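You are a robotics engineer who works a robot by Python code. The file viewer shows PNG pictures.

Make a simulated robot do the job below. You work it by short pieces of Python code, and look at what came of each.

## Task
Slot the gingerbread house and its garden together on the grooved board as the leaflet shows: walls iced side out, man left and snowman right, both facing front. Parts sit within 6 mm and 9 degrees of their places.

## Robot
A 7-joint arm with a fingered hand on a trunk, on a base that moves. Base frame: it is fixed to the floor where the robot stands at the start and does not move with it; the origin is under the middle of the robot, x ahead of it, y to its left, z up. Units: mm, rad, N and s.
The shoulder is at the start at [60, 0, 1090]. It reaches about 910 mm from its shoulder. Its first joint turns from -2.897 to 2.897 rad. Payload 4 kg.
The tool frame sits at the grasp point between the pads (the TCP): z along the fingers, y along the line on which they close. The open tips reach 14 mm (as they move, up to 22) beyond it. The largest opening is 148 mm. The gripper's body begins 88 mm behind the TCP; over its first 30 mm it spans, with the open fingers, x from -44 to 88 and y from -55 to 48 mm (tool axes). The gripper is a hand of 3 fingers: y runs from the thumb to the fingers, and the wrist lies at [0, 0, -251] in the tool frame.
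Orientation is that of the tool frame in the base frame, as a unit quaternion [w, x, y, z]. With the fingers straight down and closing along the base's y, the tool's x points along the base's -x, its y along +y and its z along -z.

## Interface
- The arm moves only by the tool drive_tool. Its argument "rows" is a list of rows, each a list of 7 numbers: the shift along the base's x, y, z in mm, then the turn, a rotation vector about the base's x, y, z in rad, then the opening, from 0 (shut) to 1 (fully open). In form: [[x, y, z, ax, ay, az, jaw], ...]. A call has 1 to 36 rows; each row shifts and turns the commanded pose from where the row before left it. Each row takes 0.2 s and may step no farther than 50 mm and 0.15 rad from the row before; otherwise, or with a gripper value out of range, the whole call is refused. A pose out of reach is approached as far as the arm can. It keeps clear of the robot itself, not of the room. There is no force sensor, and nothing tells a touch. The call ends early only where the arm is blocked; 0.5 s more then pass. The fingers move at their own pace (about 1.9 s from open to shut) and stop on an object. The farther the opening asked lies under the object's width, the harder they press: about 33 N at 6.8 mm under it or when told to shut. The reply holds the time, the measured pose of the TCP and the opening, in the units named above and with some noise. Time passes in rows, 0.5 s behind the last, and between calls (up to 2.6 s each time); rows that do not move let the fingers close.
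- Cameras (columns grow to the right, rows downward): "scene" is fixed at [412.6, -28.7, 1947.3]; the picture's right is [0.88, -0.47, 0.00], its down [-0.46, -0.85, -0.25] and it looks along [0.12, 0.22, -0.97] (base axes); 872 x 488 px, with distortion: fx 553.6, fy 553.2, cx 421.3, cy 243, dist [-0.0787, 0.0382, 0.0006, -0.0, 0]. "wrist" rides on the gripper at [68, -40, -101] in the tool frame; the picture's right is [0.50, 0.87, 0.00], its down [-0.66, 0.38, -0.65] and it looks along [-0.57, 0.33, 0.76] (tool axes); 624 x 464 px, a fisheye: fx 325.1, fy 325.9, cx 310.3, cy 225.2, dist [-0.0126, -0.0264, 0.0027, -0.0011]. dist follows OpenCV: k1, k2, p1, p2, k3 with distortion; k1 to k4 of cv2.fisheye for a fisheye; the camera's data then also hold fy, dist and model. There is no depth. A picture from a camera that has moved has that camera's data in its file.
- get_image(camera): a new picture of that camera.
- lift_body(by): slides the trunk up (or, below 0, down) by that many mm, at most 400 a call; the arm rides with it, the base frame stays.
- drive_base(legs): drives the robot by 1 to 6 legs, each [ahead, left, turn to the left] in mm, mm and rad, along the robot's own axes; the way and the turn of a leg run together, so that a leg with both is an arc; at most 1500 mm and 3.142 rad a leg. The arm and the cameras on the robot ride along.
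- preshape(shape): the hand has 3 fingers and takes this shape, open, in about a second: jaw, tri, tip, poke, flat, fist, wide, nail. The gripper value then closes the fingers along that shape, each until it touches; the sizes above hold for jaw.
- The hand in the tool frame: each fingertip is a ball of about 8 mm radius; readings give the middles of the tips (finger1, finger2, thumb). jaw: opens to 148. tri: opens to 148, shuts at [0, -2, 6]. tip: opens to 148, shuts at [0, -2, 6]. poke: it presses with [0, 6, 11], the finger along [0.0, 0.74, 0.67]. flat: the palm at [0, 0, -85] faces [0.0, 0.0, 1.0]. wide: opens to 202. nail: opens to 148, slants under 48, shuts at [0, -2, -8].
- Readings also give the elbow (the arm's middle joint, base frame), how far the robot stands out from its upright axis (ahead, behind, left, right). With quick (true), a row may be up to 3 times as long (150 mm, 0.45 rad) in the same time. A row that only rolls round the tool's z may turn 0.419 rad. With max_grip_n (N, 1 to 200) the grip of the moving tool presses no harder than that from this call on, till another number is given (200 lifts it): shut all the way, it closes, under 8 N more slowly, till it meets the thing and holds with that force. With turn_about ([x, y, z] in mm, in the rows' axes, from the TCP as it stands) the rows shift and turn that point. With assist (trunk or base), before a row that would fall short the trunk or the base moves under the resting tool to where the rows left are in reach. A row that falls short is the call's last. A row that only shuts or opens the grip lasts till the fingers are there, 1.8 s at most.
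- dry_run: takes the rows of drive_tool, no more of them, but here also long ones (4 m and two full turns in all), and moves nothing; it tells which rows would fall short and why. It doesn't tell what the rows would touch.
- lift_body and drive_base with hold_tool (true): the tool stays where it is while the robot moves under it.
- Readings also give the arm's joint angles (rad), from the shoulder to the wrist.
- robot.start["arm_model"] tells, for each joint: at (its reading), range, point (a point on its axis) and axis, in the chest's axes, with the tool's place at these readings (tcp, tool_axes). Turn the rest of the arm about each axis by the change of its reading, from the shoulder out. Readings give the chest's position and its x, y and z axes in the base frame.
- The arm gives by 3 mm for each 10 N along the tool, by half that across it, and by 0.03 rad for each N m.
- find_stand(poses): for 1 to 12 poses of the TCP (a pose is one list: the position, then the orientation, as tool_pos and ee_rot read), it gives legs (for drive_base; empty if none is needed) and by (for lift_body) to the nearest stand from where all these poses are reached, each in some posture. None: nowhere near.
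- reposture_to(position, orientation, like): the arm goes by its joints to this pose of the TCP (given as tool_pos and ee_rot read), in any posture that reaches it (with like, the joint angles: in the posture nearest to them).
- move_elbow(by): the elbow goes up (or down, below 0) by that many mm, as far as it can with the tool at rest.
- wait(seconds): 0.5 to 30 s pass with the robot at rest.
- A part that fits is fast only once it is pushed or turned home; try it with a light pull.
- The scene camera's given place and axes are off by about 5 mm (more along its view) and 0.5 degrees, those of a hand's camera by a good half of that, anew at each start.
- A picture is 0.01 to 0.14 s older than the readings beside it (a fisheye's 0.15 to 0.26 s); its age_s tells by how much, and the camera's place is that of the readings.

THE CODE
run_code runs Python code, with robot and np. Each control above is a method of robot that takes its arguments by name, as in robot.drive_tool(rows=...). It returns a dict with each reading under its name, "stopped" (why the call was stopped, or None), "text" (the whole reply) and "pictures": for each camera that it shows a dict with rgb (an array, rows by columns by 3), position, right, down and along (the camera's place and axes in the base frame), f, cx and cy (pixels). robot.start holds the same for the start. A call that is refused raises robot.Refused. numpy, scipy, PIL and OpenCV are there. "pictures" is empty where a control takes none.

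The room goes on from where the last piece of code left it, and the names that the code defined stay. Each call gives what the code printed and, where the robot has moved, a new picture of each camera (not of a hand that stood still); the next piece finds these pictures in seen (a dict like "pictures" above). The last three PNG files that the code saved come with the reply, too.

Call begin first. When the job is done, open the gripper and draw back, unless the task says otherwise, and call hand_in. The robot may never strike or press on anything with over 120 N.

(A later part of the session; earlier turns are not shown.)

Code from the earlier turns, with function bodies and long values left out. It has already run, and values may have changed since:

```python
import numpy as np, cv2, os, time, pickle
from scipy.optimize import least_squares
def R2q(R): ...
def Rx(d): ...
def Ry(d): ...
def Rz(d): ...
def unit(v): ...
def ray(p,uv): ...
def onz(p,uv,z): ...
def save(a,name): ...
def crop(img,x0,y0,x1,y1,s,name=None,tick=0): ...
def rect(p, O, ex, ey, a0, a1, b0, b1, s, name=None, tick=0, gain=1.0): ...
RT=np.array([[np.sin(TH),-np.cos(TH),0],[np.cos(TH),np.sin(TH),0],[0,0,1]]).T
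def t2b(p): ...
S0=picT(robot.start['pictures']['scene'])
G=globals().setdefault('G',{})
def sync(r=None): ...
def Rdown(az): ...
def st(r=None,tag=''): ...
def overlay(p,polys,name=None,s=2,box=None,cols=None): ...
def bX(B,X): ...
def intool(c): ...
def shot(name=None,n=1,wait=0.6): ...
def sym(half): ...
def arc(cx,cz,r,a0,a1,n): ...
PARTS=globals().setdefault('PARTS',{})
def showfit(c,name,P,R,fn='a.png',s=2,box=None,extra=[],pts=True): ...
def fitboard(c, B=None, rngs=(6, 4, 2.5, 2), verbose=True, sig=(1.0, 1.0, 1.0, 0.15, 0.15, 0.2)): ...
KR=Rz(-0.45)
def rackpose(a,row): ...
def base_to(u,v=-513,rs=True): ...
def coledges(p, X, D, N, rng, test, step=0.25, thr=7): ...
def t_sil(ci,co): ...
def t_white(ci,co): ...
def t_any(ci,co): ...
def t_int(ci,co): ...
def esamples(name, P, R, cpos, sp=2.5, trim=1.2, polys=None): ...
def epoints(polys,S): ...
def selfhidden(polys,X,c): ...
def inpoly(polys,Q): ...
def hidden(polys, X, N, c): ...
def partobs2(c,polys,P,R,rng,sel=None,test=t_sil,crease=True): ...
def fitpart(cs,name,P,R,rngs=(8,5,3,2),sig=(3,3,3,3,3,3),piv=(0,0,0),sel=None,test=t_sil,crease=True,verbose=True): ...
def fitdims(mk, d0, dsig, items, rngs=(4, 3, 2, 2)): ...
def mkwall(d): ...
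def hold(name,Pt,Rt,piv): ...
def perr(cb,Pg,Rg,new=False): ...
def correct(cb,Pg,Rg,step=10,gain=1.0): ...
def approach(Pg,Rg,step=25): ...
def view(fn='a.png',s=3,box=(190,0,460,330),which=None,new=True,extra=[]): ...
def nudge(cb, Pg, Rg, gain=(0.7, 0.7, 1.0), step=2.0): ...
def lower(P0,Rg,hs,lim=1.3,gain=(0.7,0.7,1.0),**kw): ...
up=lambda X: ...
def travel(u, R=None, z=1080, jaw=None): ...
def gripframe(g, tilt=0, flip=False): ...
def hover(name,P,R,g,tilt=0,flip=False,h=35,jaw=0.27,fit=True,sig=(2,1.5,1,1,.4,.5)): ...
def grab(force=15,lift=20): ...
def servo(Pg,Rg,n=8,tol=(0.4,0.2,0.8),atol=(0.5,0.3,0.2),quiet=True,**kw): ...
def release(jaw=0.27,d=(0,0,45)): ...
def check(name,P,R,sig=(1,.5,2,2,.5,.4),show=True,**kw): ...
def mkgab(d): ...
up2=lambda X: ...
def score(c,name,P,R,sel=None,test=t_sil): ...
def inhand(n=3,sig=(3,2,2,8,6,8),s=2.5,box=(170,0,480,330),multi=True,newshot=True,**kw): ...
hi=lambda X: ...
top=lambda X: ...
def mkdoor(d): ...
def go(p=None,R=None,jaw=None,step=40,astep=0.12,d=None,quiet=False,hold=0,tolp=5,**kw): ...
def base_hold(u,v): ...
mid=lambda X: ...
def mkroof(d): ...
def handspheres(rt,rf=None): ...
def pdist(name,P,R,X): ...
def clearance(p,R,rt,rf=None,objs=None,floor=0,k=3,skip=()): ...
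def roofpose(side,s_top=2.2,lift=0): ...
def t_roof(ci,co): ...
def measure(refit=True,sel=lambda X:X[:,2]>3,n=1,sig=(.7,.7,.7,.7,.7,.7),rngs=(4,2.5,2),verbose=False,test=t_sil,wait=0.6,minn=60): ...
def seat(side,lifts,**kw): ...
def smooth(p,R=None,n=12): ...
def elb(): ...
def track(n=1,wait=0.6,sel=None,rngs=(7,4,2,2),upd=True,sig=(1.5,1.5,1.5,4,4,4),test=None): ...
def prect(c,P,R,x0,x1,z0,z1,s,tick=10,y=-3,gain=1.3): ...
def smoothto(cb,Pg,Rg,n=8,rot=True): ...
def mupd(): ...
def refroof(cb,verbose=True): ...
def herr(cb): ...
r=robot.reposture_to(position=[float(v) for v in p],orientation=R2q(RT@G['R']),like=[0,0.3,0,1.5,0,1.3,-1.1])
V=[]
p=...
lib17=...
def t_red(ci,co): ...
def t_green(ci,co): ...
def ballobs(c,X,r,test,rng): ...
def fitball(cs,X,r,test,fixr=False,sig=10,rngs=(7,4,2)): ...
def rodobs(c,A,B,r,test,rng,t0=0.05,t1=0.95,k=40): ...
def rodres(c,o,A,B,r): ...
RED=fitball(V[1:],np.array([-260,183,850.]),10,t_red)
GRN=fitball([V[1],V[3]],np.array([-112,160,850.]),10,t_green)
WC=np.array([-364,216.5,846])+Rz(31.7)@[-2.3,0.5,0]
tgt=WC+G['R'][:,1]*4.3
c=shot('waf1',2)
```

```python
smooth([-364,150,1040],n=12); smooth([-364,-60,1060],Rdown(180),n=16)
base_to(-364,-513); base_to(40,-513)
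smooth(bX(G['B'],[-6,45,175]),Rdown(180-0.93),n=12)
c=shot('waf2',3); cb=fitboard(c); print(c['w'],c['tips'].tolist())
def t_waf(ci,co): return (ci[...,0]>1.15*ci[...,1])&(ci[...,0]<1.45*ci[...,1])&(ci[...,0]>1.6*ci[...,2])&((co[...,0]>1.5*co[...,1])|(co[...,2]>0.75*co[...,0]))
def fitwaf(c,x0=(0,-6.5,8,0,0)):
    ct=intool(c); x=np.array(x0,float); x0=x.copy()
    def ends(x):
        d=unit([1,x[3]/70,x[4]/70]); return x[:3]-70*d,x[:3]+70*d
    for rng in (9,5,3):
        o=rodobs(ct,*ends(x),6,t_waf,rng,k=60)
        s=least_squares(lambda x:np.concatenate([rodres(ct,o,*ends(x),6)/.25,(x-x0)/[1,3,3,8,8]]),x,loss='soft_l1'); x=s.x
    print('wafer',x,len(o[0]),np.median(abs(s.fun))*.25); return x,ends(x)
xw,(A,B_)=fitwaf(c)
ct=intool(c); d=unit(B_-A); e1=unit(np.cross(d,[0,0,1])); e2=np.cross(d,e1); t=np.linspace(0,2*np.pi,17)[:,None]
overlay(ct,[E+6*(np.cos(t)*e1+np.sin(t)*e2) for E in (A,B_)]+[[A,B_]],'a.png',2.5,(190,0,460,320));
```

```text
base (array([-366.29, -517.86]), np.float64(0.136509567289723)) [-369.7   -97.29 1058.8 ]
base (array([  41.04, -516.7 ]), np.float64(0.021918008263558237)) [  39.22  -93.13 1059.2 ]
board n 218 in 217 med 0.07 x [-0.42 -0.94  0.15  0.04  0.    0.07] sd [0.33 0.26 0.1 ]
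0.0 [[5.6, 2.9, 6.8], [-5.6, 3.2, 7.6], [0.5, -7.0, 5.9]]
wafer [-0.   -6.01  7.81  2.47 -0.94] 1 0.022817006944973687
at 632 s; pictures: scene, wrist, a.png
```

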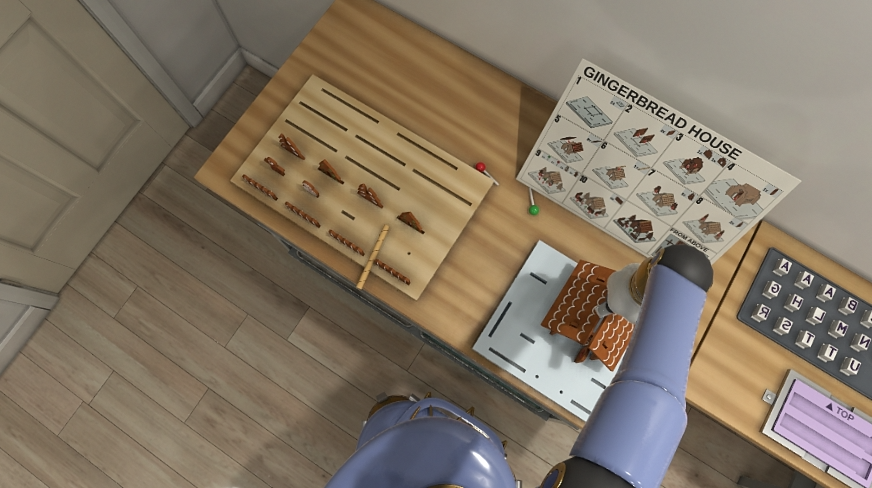

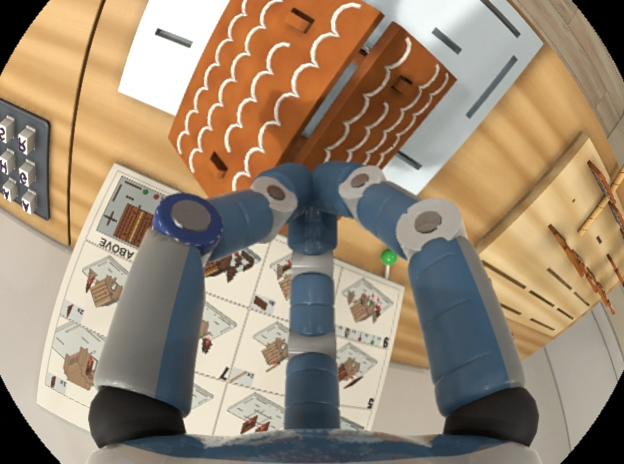

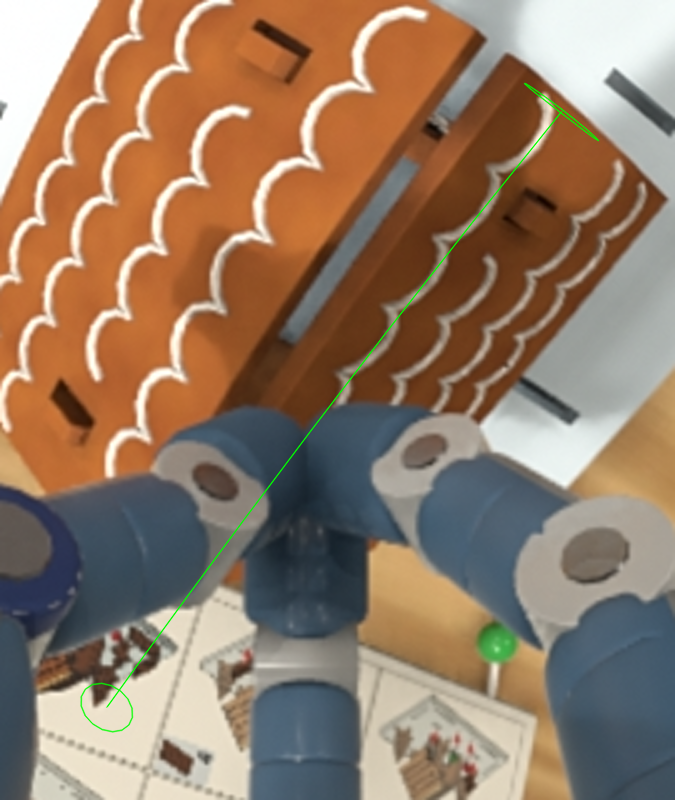

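```python
go(d=[0,0,50],jaw=0.6,quiet=True); travel(-340,Rdown(180),z=1080,jaw=1.0)
print(onz(S0,[(386,227),(360,288)],866))
go([-340,-120,1000],Rdown(150),quiet=True); c1=shot('waf3',3)
go([-330,-90,990],Rdown(210),quiet=True); c2=shot('waf4',3)
save(np.hstack([rect(c,[0,0,866],[1,0,0],[0,1,0],-450,-230,20,-220,3,tick=20) for c in (c1,c2)]),'a.png')
```

```text
base (array([-339.85, -503.9 ]), np.float64(-0.03537777124952413)) [-341.67  -57.66 1080.5 ]
[[-349.18  -41.06  866.  ]
 [-323.83 -173.82  866.  ]]
at 643 s; pictures: scene, wrist, a.png
```

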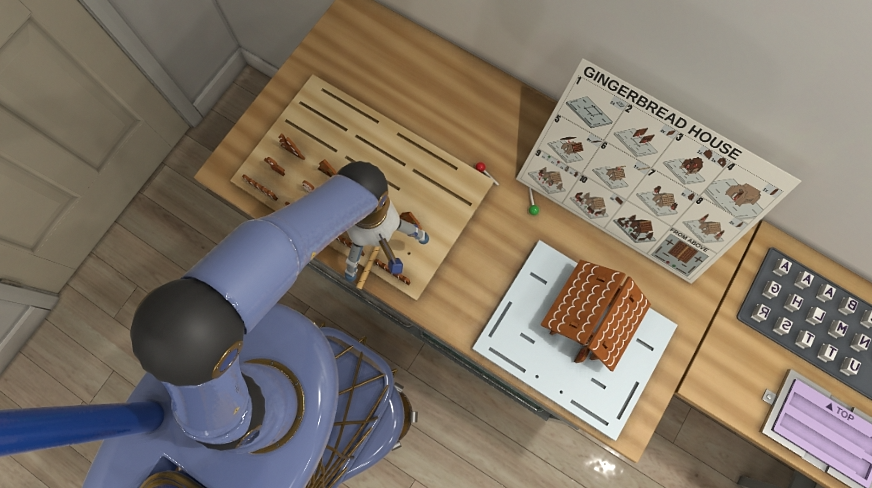

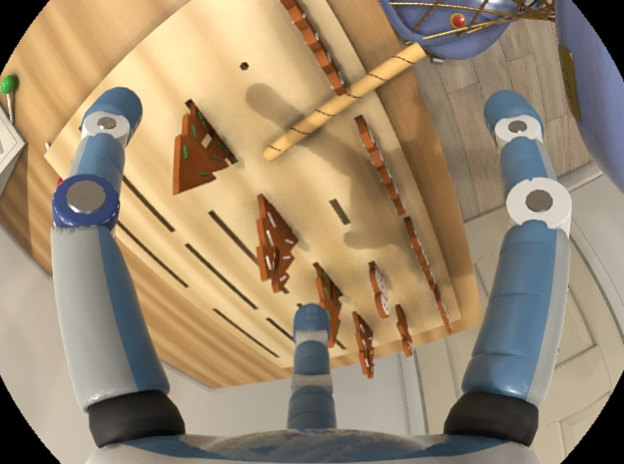

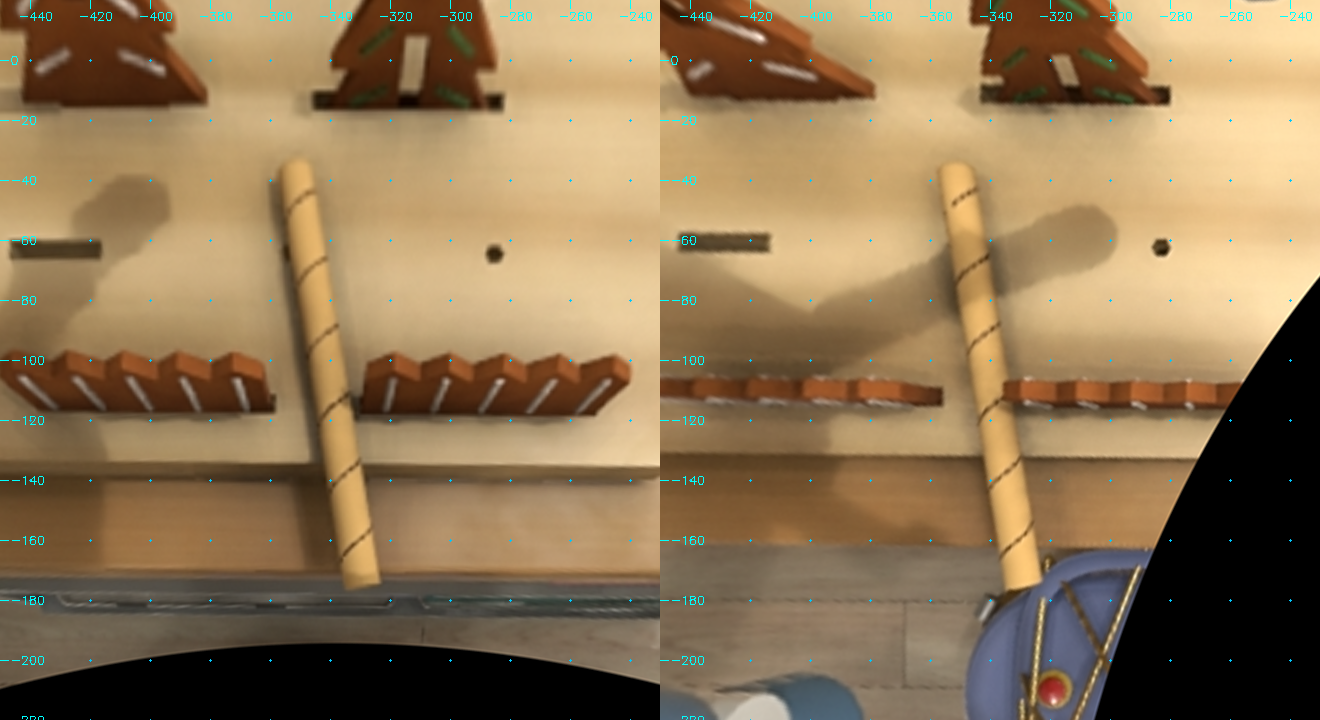

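```python
def mkfence(d):
    L,H,h=d; return [sym([(L,0),(L,h),(32,H),(24,h),(16,H),(8,h),(0,H)])]
def mktreeA(d):
    w0,w1,w2,n1,n2,z1,z2,H,tw,sw,sb=d
    return [sym([(18,0),(18,12),(w0,12),(n1,z1),(w1,z1),(n2,z2),(w2,z2),(tw,H),(sw,H-7),(sw,sb)])]
def mktreeB(d):
    w0,w1,w2,n1,n2,z1,z2,H,sw,st_=d
    return [sym([(sw,st_),(sw,5),(sw+2,0),(w0,0),(n1,z1),(w1,z1),(n2,z2),(w2,z2),(0,H)])]
PARTS['fence']=mkfence([40,49,41]); PARTS['treeA']=mktreeA([31,26,20,19,14,41,66,92,8,3.8,52]); PARTS['treeB']=mktreeB([31,26,20,19,14,29,54,95,3.8,41])
RACK=dict(fen1=('fence',*rackpose(-217.5,0)),fen2=('fence',*rackpose(-108,0)),fen3=('fence',*rackpose(2,0)),fen4=('fence',*rackpose(112,0)),tA1=('treeA',*rackpose(-212,2)),tB1=('treeB',*rackpose(-112,2)),tA2=('treeA',*rackpose(-13,2)),tB2=('treeB',*rackpose(87,2)))
Rw=Rdown(189.2); wd=unit([-22.5,139,0]); WC=np.array([-340.3,-105.5,866])
tgt=WC+wd*38+Rw[:,1]*4.3; tgt[2]=874.3
print(tgt,clearance(tgt,Rw,24,objs=RACK,floor=860),clearance(tgt,Rw,17,7,objs=RACK,floor=860))
go(tgt+[0,0,110],Rw,jaw=0.22,quiet=True); go(tgt+[0,0,30],step=20,quiet=True); c=shot('waf5',2)
rect(c,WC,wd,[-wd[1],wd[0],0],-90,90,30,-30,5,'a.png',tick=10);
```

```text
[-350.62  -68.68  874.3 ] [(-7.2, 'fen3', 'f11'), (0.3, 'floor', 'th2'), (8.1, 'tA2', 'f20')] [(0.3, 'floor', 'th2'), (3.7, 'fen3', 'f11'), (19.7, 'tA2', 'f20')]
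at 646 s; pictures: scene, wrist, a.png
```

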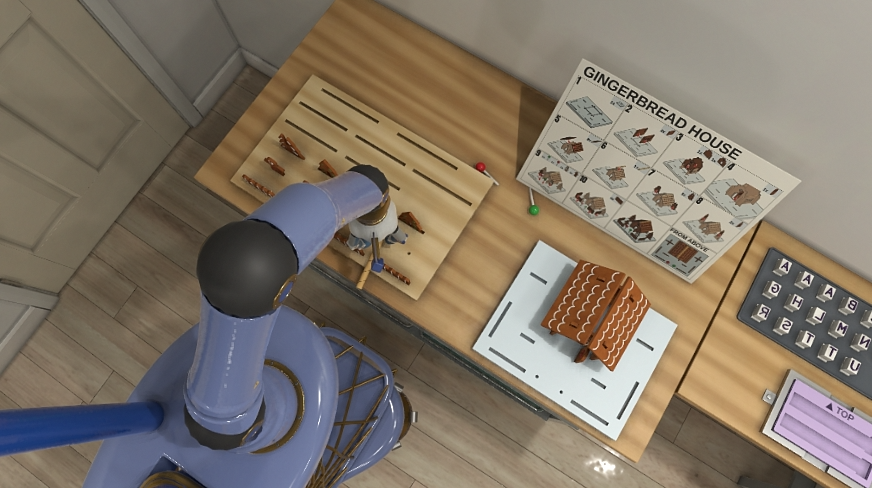

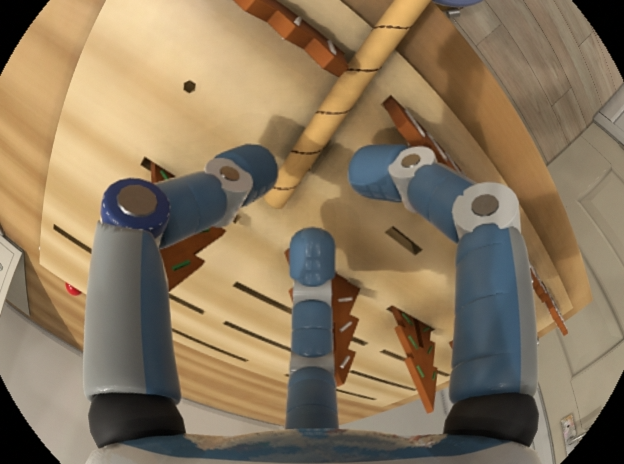

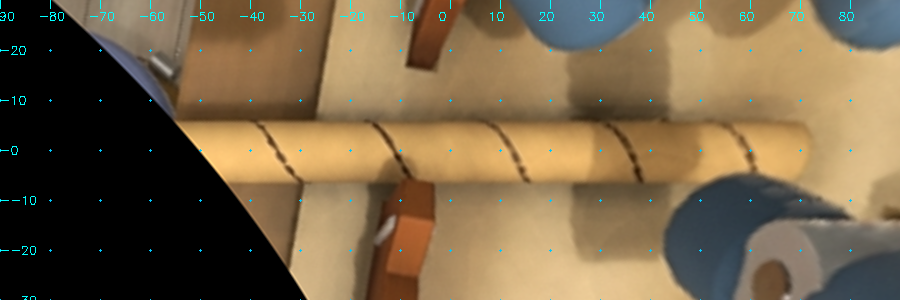

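```python
res=[]
for off in (38,41,44,47,50):
    for tl in (-10,-5,0,5,10):
        for rl in (-10,0,10):
            R_=Rdown(189.2)@Ry(tl)@Rx(rl); mid=WC+wd*off+[0,0,2.3]; p_=mid-R_@[0,-4.3,6]
            cl=[q for q in clearance(p_,R_,22.5,objs=RACK,floor=860,k=4)]
            res.append((min(q[0] for q in cl if q[1]!='floor'),off,tl,rl,[q[0] for q in cl if q[1]=='floor']))
res.sort(reverse=True); print(res[:8]); print([r for r in res if r[2]==0 and r[3]==0])
```

```text
[(7.2, 50, 0, -10, [-2.9]), (6.2, 44, 5, -10, [-2.8]), (5.9, 47, 5, -10, [-2.8]), (5.8, 41, 10, -10, [-2.8]), (5.3, 50, 5, -10, [-2.8]), (5.1, 47, 0, -10, [-2.9]), (4.9, 44, 10, -10, [-2.8]), (4.7, 38, 10, -10, [-2.8])]
[(1.0, 47, 0, 0, [0.3]), (-1.1, 50, 0, 0, [0.3]), (-1.4, 44, 0, 0, [0.3]), (-3.4, 41, 0, 0, [0.3]), (-6.1, 38, 0, 0, [0.3])]
at 646 s; pictures: none, as the robot has not moved
```

```python
tgt=WC+wd*47+Rw[:,1]*4.5; tgt[2]=874.0
go(jaw=0.185,quiet=True); go(d=tgt-c['P']+[0,0,16],step=10,quiet=True); c=shot(); print(c['P']-tgt); go(d=tgt-c['P'],step=4,quiet=True); c=shot(); print(c['P']-tgt,c['w'])
go(jaw=0,max_grip_n=8,quiet=True); c=shot(); print(c['w'],c['tips'].tolist())
smooth(G['p']+[0,0,12],n=4); c=shot('waf6',1); print(c['w'],c['tips'].tolist())
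```

```text
[ 0.22  0.93 17.12]
[ 0.22 -1.33  1.34] 27.5
8.6 [[8.2, 6.0, 7.5], [-9.2, 4.8, 6.5], [0.8, -18.1, 7.2]]
8.3 [[6.0, 4.9, 4.6], [-6.2, 5.3, 5.4], [0.0, -16.4, 6.9]]
at 654 s; pictures: scene, wrist
```

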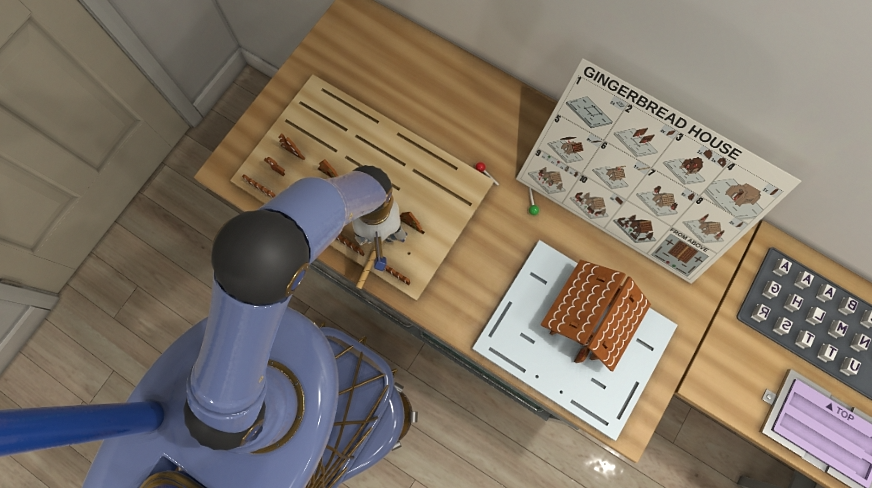

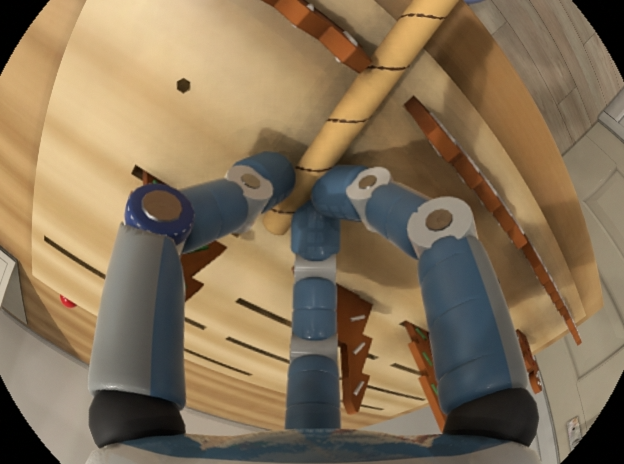

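```python
def seq(pts):
    rows=[]; pa=G['p']
    for pb,n in pts:
        d=RT@(np.asarray(pb,float)-pa); f=np.diff((1-np.cos(np.linspace(0,np.pi,n+1)))/2)
        rows+=[[*map(float,d*k),0,0,0,float(G['jaw'])] for k in f]; pa=np.asarray(pb,float)
    r=robot.drive_tool(rows=rows); G['r']=r; G['p']=pa; st(r); return r
p0=G['p'].copy(); off=p0-[0,0,12]-tgt
r=seq([(p0+[0,0,40],4),([-215,p0[1],p0[2]+42],7),([-152,20,p0[2]+10],6),(np.array([-152,20,862])+off,4)])
c=shot('waf7'); print(c['P'],c['w'],c['tips'].tolist())
```

```text
p [-150.15   18.71  860.2 ] err [ 1.33 -1.05 -1.56] rot [ 0.    0.   -0.01] w 8.4 
[-151.27   18.58  861.36] 8.4 [[6.0, 4.9, 4.6], [-6.2, 5.3, 5.4], [0.0, -16.4, 6.9]]
at 659 s; pictures: scene, wrist
```

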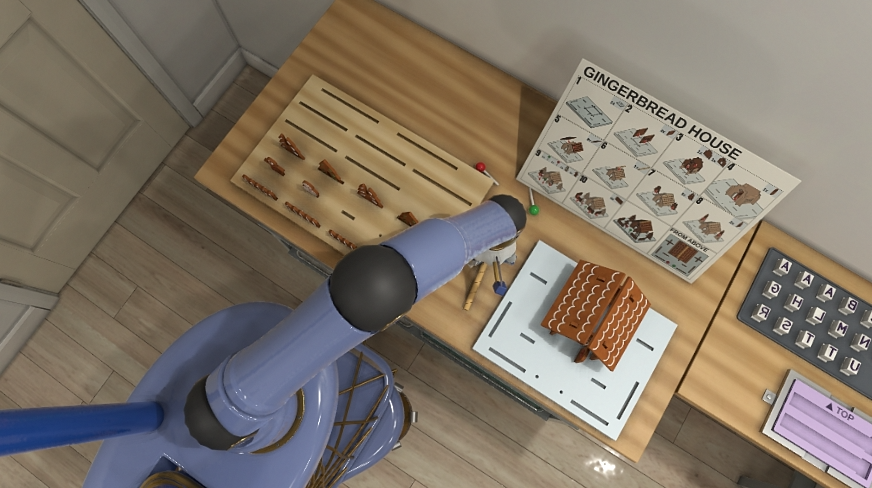

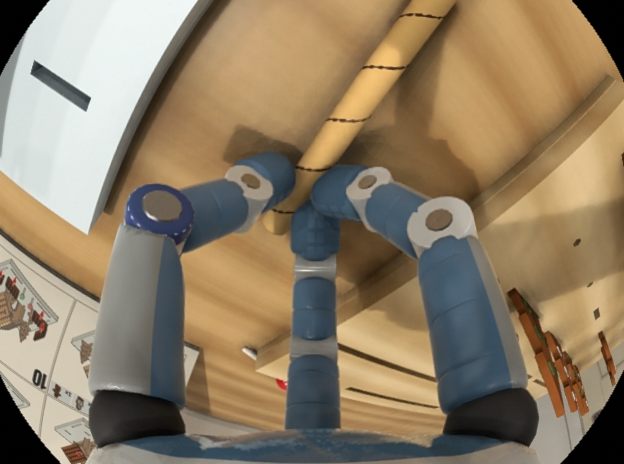

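```python
go(d=[0,0,-6.8],step=3,quiet=True); go(jaw=0.2,quiet=True); go(d=[0,0,30],step=8,quiet=True); go(d=[0,-45,80],quiet=True)
base_hold(-30,-513)
robot.preshape(shape='nail'); G['jaw']=1.0; go(jaw=0.25,quiet=True)
WC=np.array([-151.3,18.6,846])-Rw[:,1]*5.5-wd*47; print(WC)
go(WC+[0,0,45]+Rw[:,1]*4.5,Rw,quiet=True); c=shot('waf8',2); print(c['w'],c['tips'].tolist())
rect(c,WC,wd,[-wd[1],wd[0],0],-90,90,30,-30,6,'a.png',tick=10);
```

```text
base (array([ -34.63, -512.02]), np.float64(0.0792137877766406)) [-154.33  -25.49  964.9 ]
[-138.36  -26.92  846.  ]
37.7 [[22.8, 14.0, -8.1], [-23.3, 13.3, -8.1], [0.3, -27.0, -7.7]]
at 676 s; pictures: scene, wrist, a.png
```

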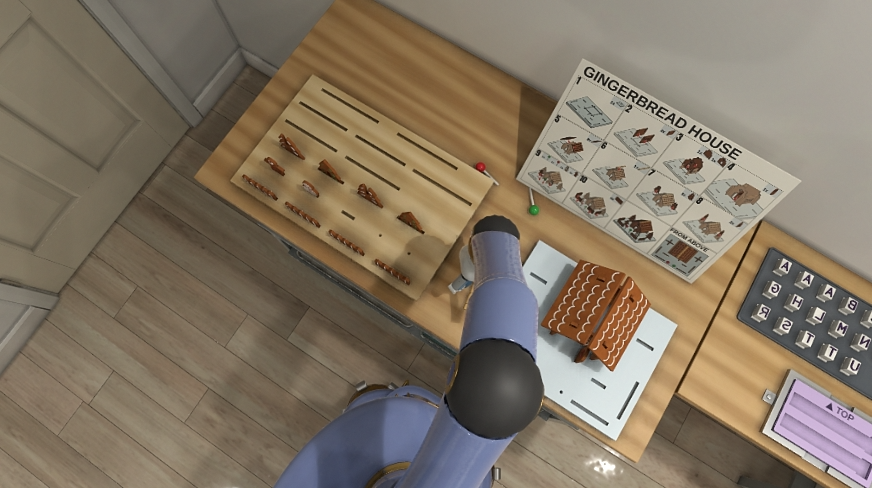

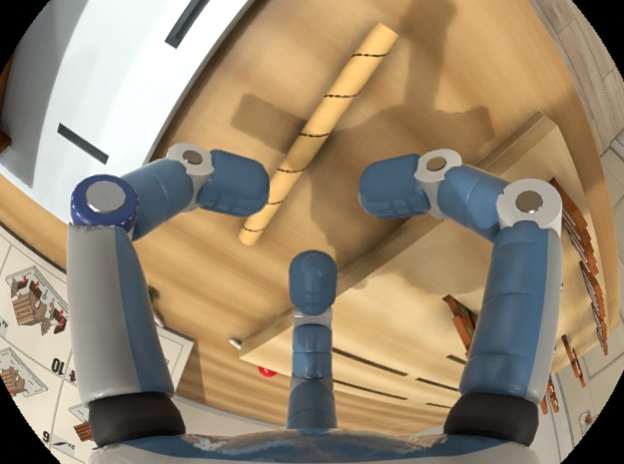

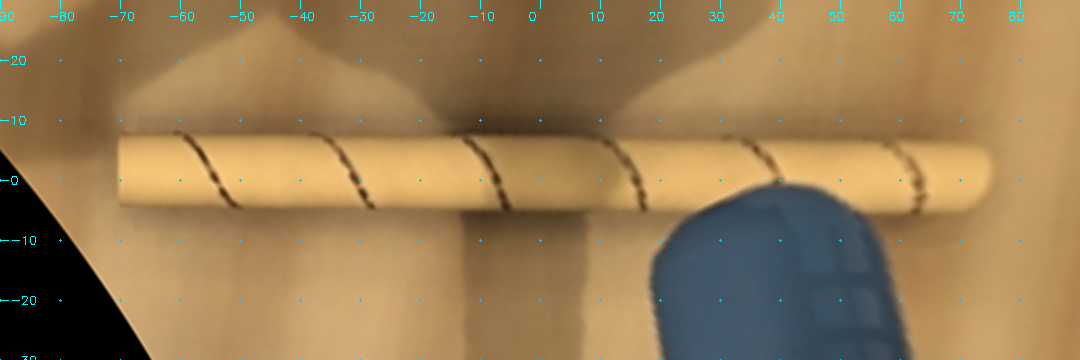

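```python
WC=WC+wd*(-0.3)+np.array([-wd[1],wd[0],0])*1.2
tgt=WC+Rw[:,1]*4.5; tgt[2]=840.5
go(jaw=0.2,quiet=True); go(d=tgt-c['P']+[0,0,7],step=12,quiet=True); c=shot(); print(c['P']-tgt)
go(d=tgt-c['P']+[0,0,2],step=3,quiet=True); c=shot(); print(c['P']-tgt,c['tips'].tolist())
go(d=[0,0,-2.5],step=1.5,quiet=True); c=shot(); print(c['P']-tgt,c['tips'].tolist())
go(jaw=0,max_grip_n=5,quiet=True); c=shot(wait=1); print(c['w'],c['tips'].tolist())
smooth(G['p']+[0,0,16],n=4); c=shot('waf9',1); print(c['w'],c['tips'].tolist()); c2=shot(None,1,wait=5); print(c2['w'],c2['tips'].tolist())
save(np.hstack([crop(q['rgb'],200,0,460,310,2.5) for q in (c,c2)]),'a.png')
```

```text
[ 1.38 -0.28  6.99]
[-0.7   0.77  2.07] [[19.8, 11.3, -8.1], [-20.3, 10.7, -8.4], [0.1, -22.7, -8.2]]
[0.15 0.02 0.21] [[19.8, 11.3, -8.1], [-20.3, 10.7, -8.4], [0.1, -22.7, -8.2]]
11.4 [[5.0, 4.8, -8.5], [-8.7, 5.9, -10.3], [0.3, -17.9, -8.3]]
11.2 [[5.0, 4.8, -8.5], [-8.7, 5.9, -10.3], [0.3, -17.9, -8.3]]
11.2 [[5.0, 4.8, -8.5], [-8.7, 5.9, -10.3], [0.3, -17.9, -8.3]]
at 691 s; pictures: scene, wrist, a.png
```

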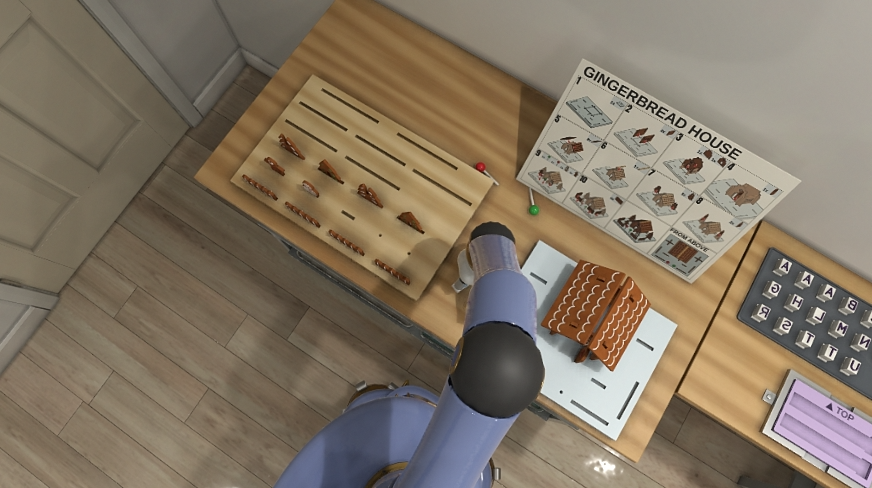

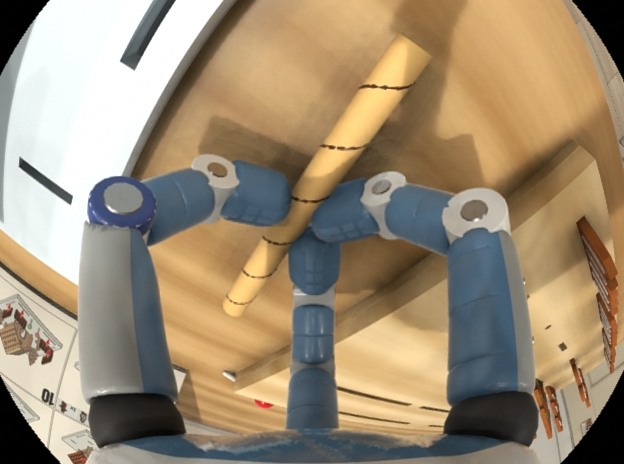

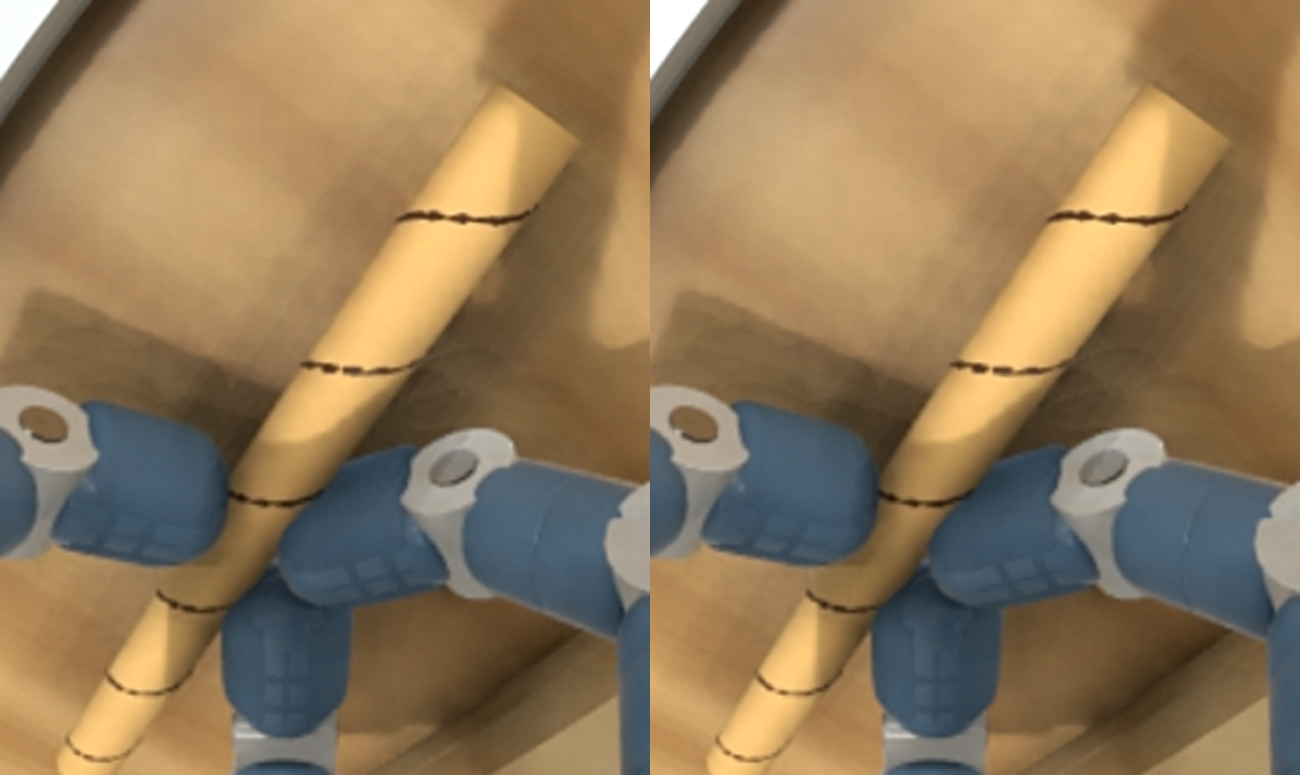

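```python
smooth([G['p'][0],G['p'][1],1015],Rdown(179),n=12)
smooth(bX(G['B'],[-6,45,142]),n=14)
c=shot('waf10',2); cb=fitboard(c); print(c['w'],c['tips'].tolist())
xw,(A,B_)=fitwaf(c,(0,-6,-6,0,0))
ct=intool(c); d=unit(B_-A); e1=unit(np.cross(d,[0,0,1])); e2=np.cross(d,e1); t=np.linspace(0,2*np.pi,17)[:,None]
def rodlines(c,A,B,r):
    d=unit(B-A); n=unit(np.cross(d,A-c['position'])); return [[A+s*r*n,B+s*r*n] for s in (-1,1)]
overlay(ct,[E+6*(np.cos(t)*e1+np.sin(t)*e2) for E in (A,B_)]+rodlines(ct,A,B_,6),'a.png',2.5,(190,0,460,330));
print(cb['P']+cb['R']@A,cb['P']+cb['R']@B_)
```

```text
board n 207 in 206 med 0.08 x [-0.03 -1.1  -0.29  0.04  0.04  0.02] sd [0.28 0.21 0.09]
11.2 [[5.0, 4.8, -8.5], [-8.7, 5.9, -10.3], [0.3, -17.9, -8.3]]
wafer [ 0.   -6.83 -6.15  0.47  3.93] 95 0.13073491797205294
[  0.85 114.47 151.26] [ -0.14 -25.31 143.44]
at 697 s; pictures: scene, wrist, a.png
```

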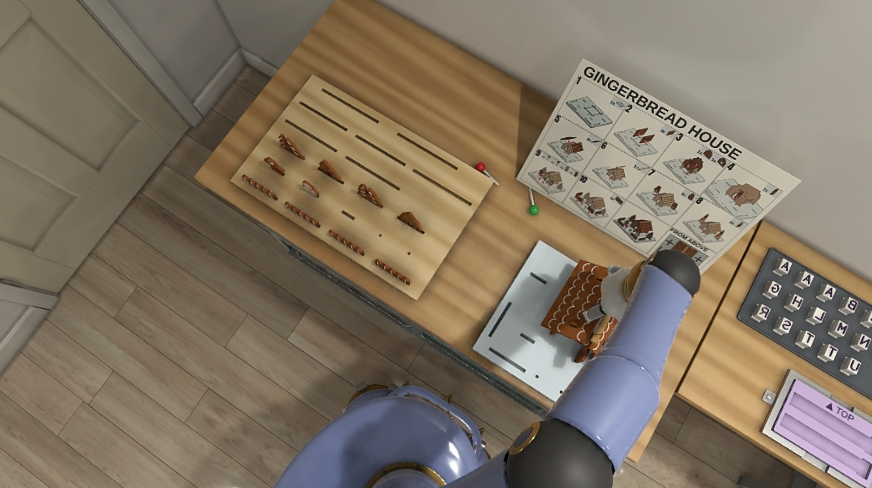

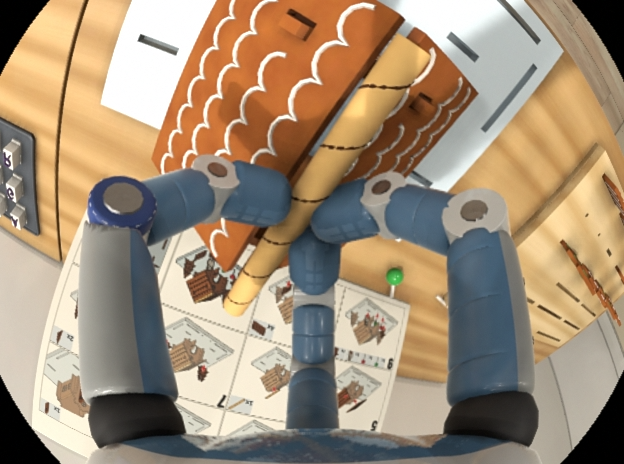

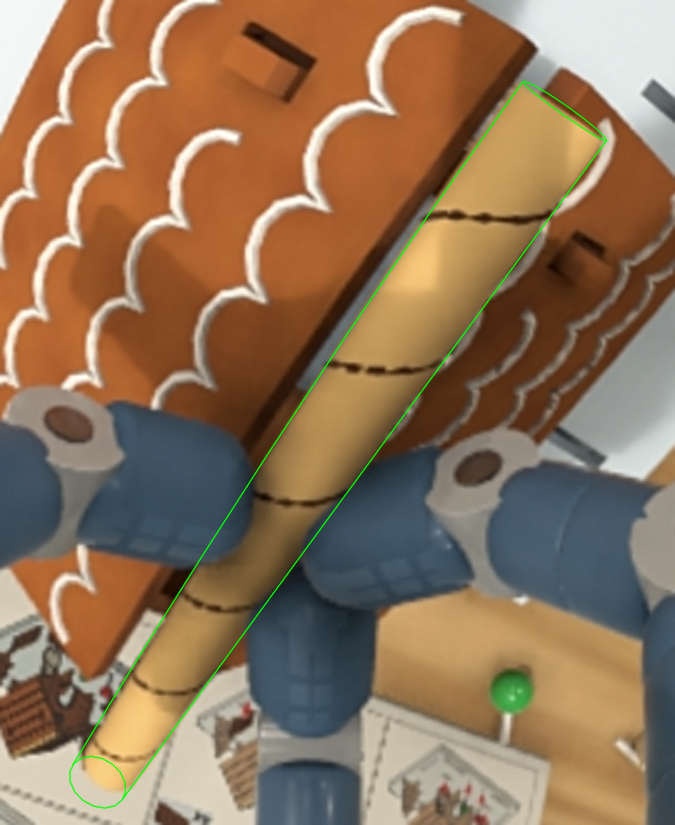

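```python
RB=Rz(G['B'][3]); cw=np.array([0,-6.7,-6.1])
e=cb['P']+cb['R']@cw-[0,44.6,134]; smooth(G['p']-RB@e,n=5); c=shot(); cb=fitboard(c,verbose=False)
e=cb['P']+cb['R']@cw-[0,44.6,129]; print(e); smooth(G['p']-RB@(e*[.7,.7,1]),n=4); c=shot(); cb=fitboard(c,verbose=False); print(cb['P']+cb['R']@cw,c['tips'].tolist())
go(jaw=0.2,quiet=True); go(d=[0,0,30],step=8,quiet=True)
c=shot('waf11',2); cb=fitboard(c,verbose=False); A,B_=np.array([0,-25,126.5]),np.array([0,115,126.5])
overlay(cb,[E+6*(np.cos(t)*np.array([1,0,0])+np.sin(t)*np.array([0,0,1])) for E in (A,B_)]+rodlines(cb,A,B_,6),'a.png',2.5,(190,0,460,300));
```

```text
[-0.75  0.13  4.89]
[  0.38  44.19 130.06] [[5.0, 4.8, -8.5], [-8.7, 5.9, -10.3], [0.3, -17.9, -8.3]]
at 704 s; pictures: scene, wrist, a.png
```

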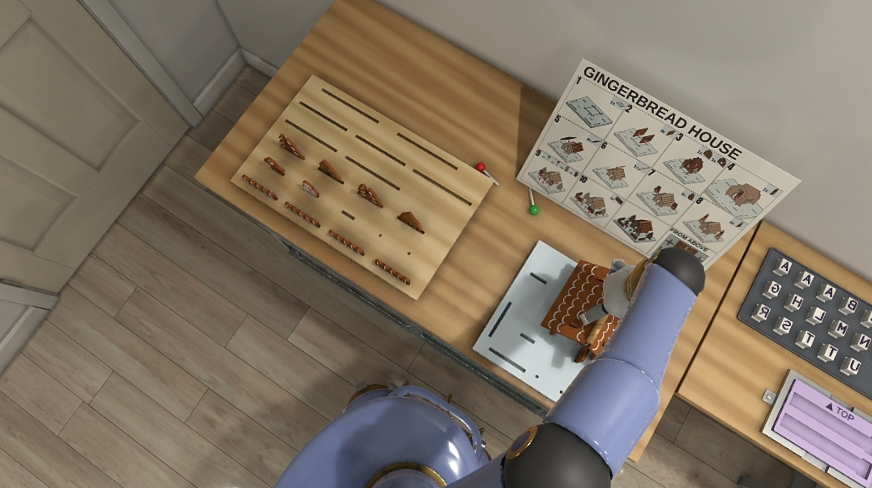

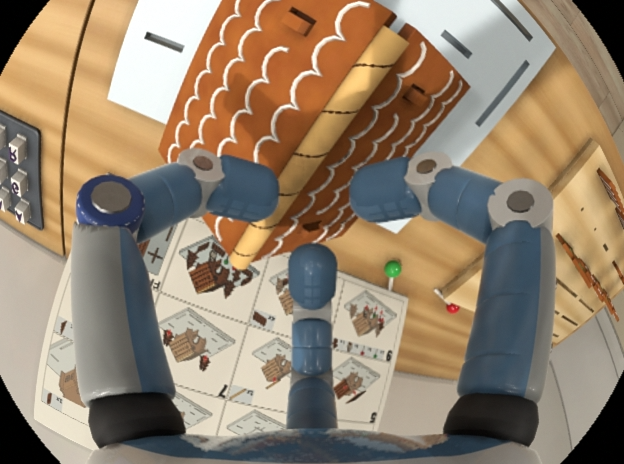

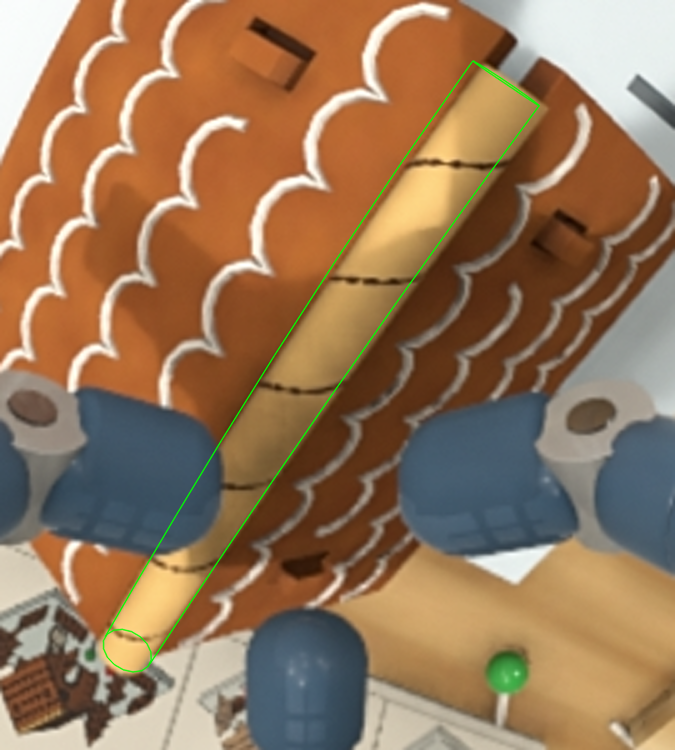

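```python
go(d=[0,0,50],quiet=True); robot.preshape(shape='jaw'); G['jaw']=1.0
travel(-500,Rdown(150),z=1070)
TV=[]
for i,(u,v,z,rx) in enumerate([(-560,-55,975,15),(-365,-55,975,15),(-565,-125,950,8),(-345,-125,950,8)]):
    go([u,v,1010],Rx(rx)@Rdown(150),quiet=True); go([u,v,z],quiet=True); TV.append(shot('tv%d'%i,3)); go([u,v,1010],quiet=True)
rs=(1.5,1,.5,1,.3,.4)
dA,pA=fitdims(mktreeA,[31,26,20,19,14,41,66,92,8,3.8,52],[1,1,1,1,1,1,1,2,2,.5,2],[(TV[0],*rackpose(-212,2),rs,lambda X:X[:,2]>13,t_sil),(TV[1],*rackpose(-13,2),rs,lambda X:X[:,2]>13,t_sil),(TV[3],*rackpose(-13,2),rs,lambda X:X[:,2]>13,t_sil)]); PARTS['treeA']=mktreeA(dA)
dB,pB=fitdims(mktreeB,[31,26,20,19,14,29,54,95,3.8,41],[1,1,1,1,1,1,1,2,.5,2],[(TV[0],*rackpose(-112,2),rs,lambda X:X[:,2]>22,t_sil),(TV[1],*rackpose(87,2),rs,lambda X:X[:,2]>22,t_sil),(TV[3],*rackpose(87,2),rs,lambda X:X[:,2]>22,t_sil)]); PARTS['treeB']=mktreeB(dB)
def pview(c,name,P,R,x0,x1,z0,z1,s):
    a=prect(c,P,R,x0,x1,z0,z1,s)
    for poly in PARTS.get(name,[]): cv2.polylines(a,[np.round(np.stack([(poly[:,0]-x0)*s,(z1-poly[:,1])*s],1)).astype(np.int32)],True,(0,255,0),1,cv2.LINE_AA)
    return a
save(np.hstack([pview(TV[1],'treeA',*pA[1],-38,38,5,102,5),pview(TV[1],'treeB',*pB[1],-38,38,5,102,5),pview(TV[2],'man',*rackpose(-212.5,1),-32,32,5,102,5),pview(TV[2],'snow',*rackpose(-123,1),-28,28,5,102,5)]),'a.png')
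```

```text
base (array([-503.99, -517.5 ]), np.float64(-0.14996933027568887)) [-501.13  -60.8  1070.3 ]
dims [31.93 26.63 20.54 17.67 13.58 40.14 66.34 91.35  8.08  3.87 50.74] sd [0.22 0.16 0.2  0.18 0.21 0.48 0.51 0.45 0.12 0.04 0.46] n [119, 120, 128]
[[-1.98 -0.06  0.4  -0.22  0.03 -0.03]
 [-0.67 -0.37 -0.32  0.1   0.08 -0.26]
 [-0.21 -0.14 -0.21  0.02  0.12 -0.21]]
dims [30.92 26.38 20.4  17.79 13.46 27.82 53.83 94.86  3.85 40.  ] sd [0.98 0.16 0.15 0.41 0.18 0.49 0.49 0.45 0.05 0.5 ] n [84, 101, 102]
[[-1.37 -0.16  0.16 -0.04  0.06 -0.2 ]
 [-0.23 -0.68 -0.34  0.1  -0.05 -0.21]
 [ 0.13 -0.52 -0.24  0.48 -0.    0.06]]
at 726 s; pictures: scene, wrist, a.png
```

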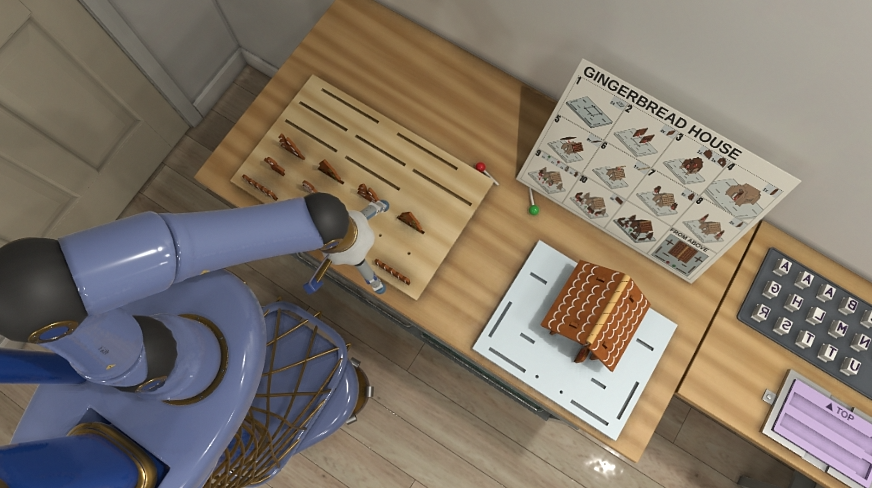

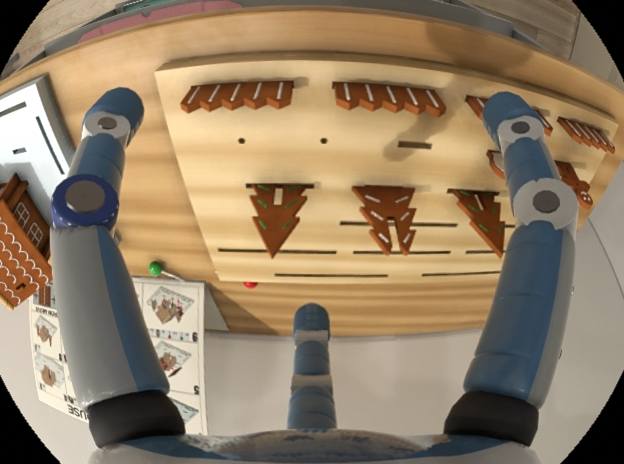

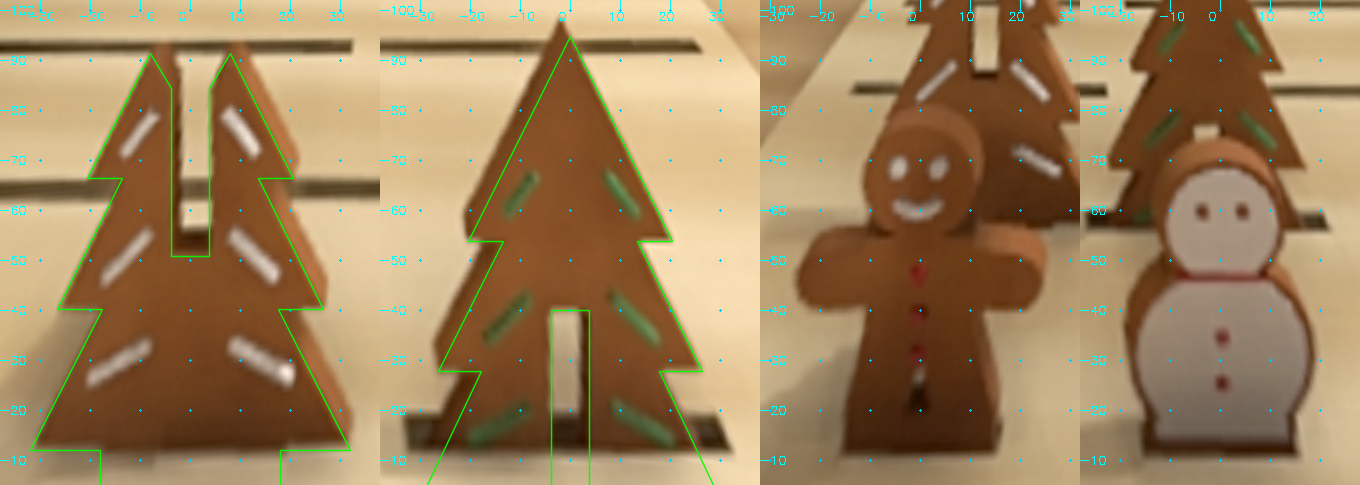

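```python
dB[0]=32; PARTS['treeB']=mktreeB(dB)
RACK.update(tA1=('treeA',*rackpose(-213.5,2)),tB1=('treeB',*rackpose(-113.3,2)),tA2=('treeA',*rackpose(-13.4,2)),tB2=('treeB',*rackpose(87,2)))
PARTS['man']=[sym([(15,0),(15,12),(15,14),(10.5,40),(19,40),(23.5,42),(25,46),(23.5,50),(19,52),(8,53),(6,56)]+arc(0,66,11.5,-40,90,6))]
PARTS['snow']=[sym([(15,0),(15,12),(15,20)]+arc(0,31,18.3,-25,55,5)+arc(0,57.5,12.3,-45,90,6))]
RACK.update(man=('man',*rackpose(-213,1)),snow=('snow',*rackpose(-123,1)))
for tl in (0,10):
  for gz in (45,58):
    for side in (1,-1):
        p,Rtp=gripframe((0,gz),tl*side); Pq=np.array([122*side,60,-12.])
        print(tl,gz,side,clearance(Pq+p,Rtp,12,7,k=1),clearance(Pq+p,Rtp,20,k=1),end=' | ')
    print()
for key in ('tA1','tA2'):
    p,Rtp=gripframe((0,45)); print(key,clearance(RACK[key][1]+KR@p,KR@Rtp,24,objs=RACK,floor=860,skip=(key,)))
go([-413,-60,1020],Rdown(90),jaw=0.22,quiet=True)
c,P1,R1=hover('treeA',*RACK['tA2'][1:],(0,45),h=65,jaw=0.22,sig=(1.2,1,.7,1,.3,.4))
showfit(c,'treeA',P1,R1,s=2.5,box=(200,30,440,260));
```

```text
0 45 1 [(8.0, 'roofR', 'f11')] [(0.7, 'roofR', 'f11')] | 0 45 -1 [(8.0, 'roofL', 'f21')] [(0.6, 'roofL', 'f21')] | 
0 58 1 [(14.9, 'roofR', 'f11')] [(7.0, 'roofR', 'f11')] | 0 58 -1 [(14.9, 'roofL', 'f21')] [(7.0, 'roofL', 'f21')] | 
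10 45 1 [(15.3, 'roofR', 'f11')] [(7.7, 'roofR', 'f11')] | 10 45 -1 [(15.2, 'roofL', 'f21')] [(7.6, 'roofL', 'f21')] | 
10 58 1 [(20.4, 'roofR', 'f11')] [(12.2, 'roofR', 'f11')] | 10 58 -1 [(20.3, 'roofL', 'f21')] [(12.1, 'roofL', 'f22')] | 
tA1 [(-2.0, 'man', 'th1'), (24.0, 'floor', 'th2'), (42.9, 'tB1', 'f21')]
tA2 [(24.0, 'floor', 'th2'), (42.6, 'tB1', 'f11'), (43.0, 'tB2', 'f21')]
fit treeA n 87 in 83 med 0.20 x [ 0.64  0.02 -1.09  0.04 -0.05  0.02] sd [0.32 0.18 0.54 0.14 0.15 0.21]
seen at [-412.32   -7.76  846.91] d [ 0.67  0.03 -1.09]
at 731 s; pictures: scene, wrist, a.png
```

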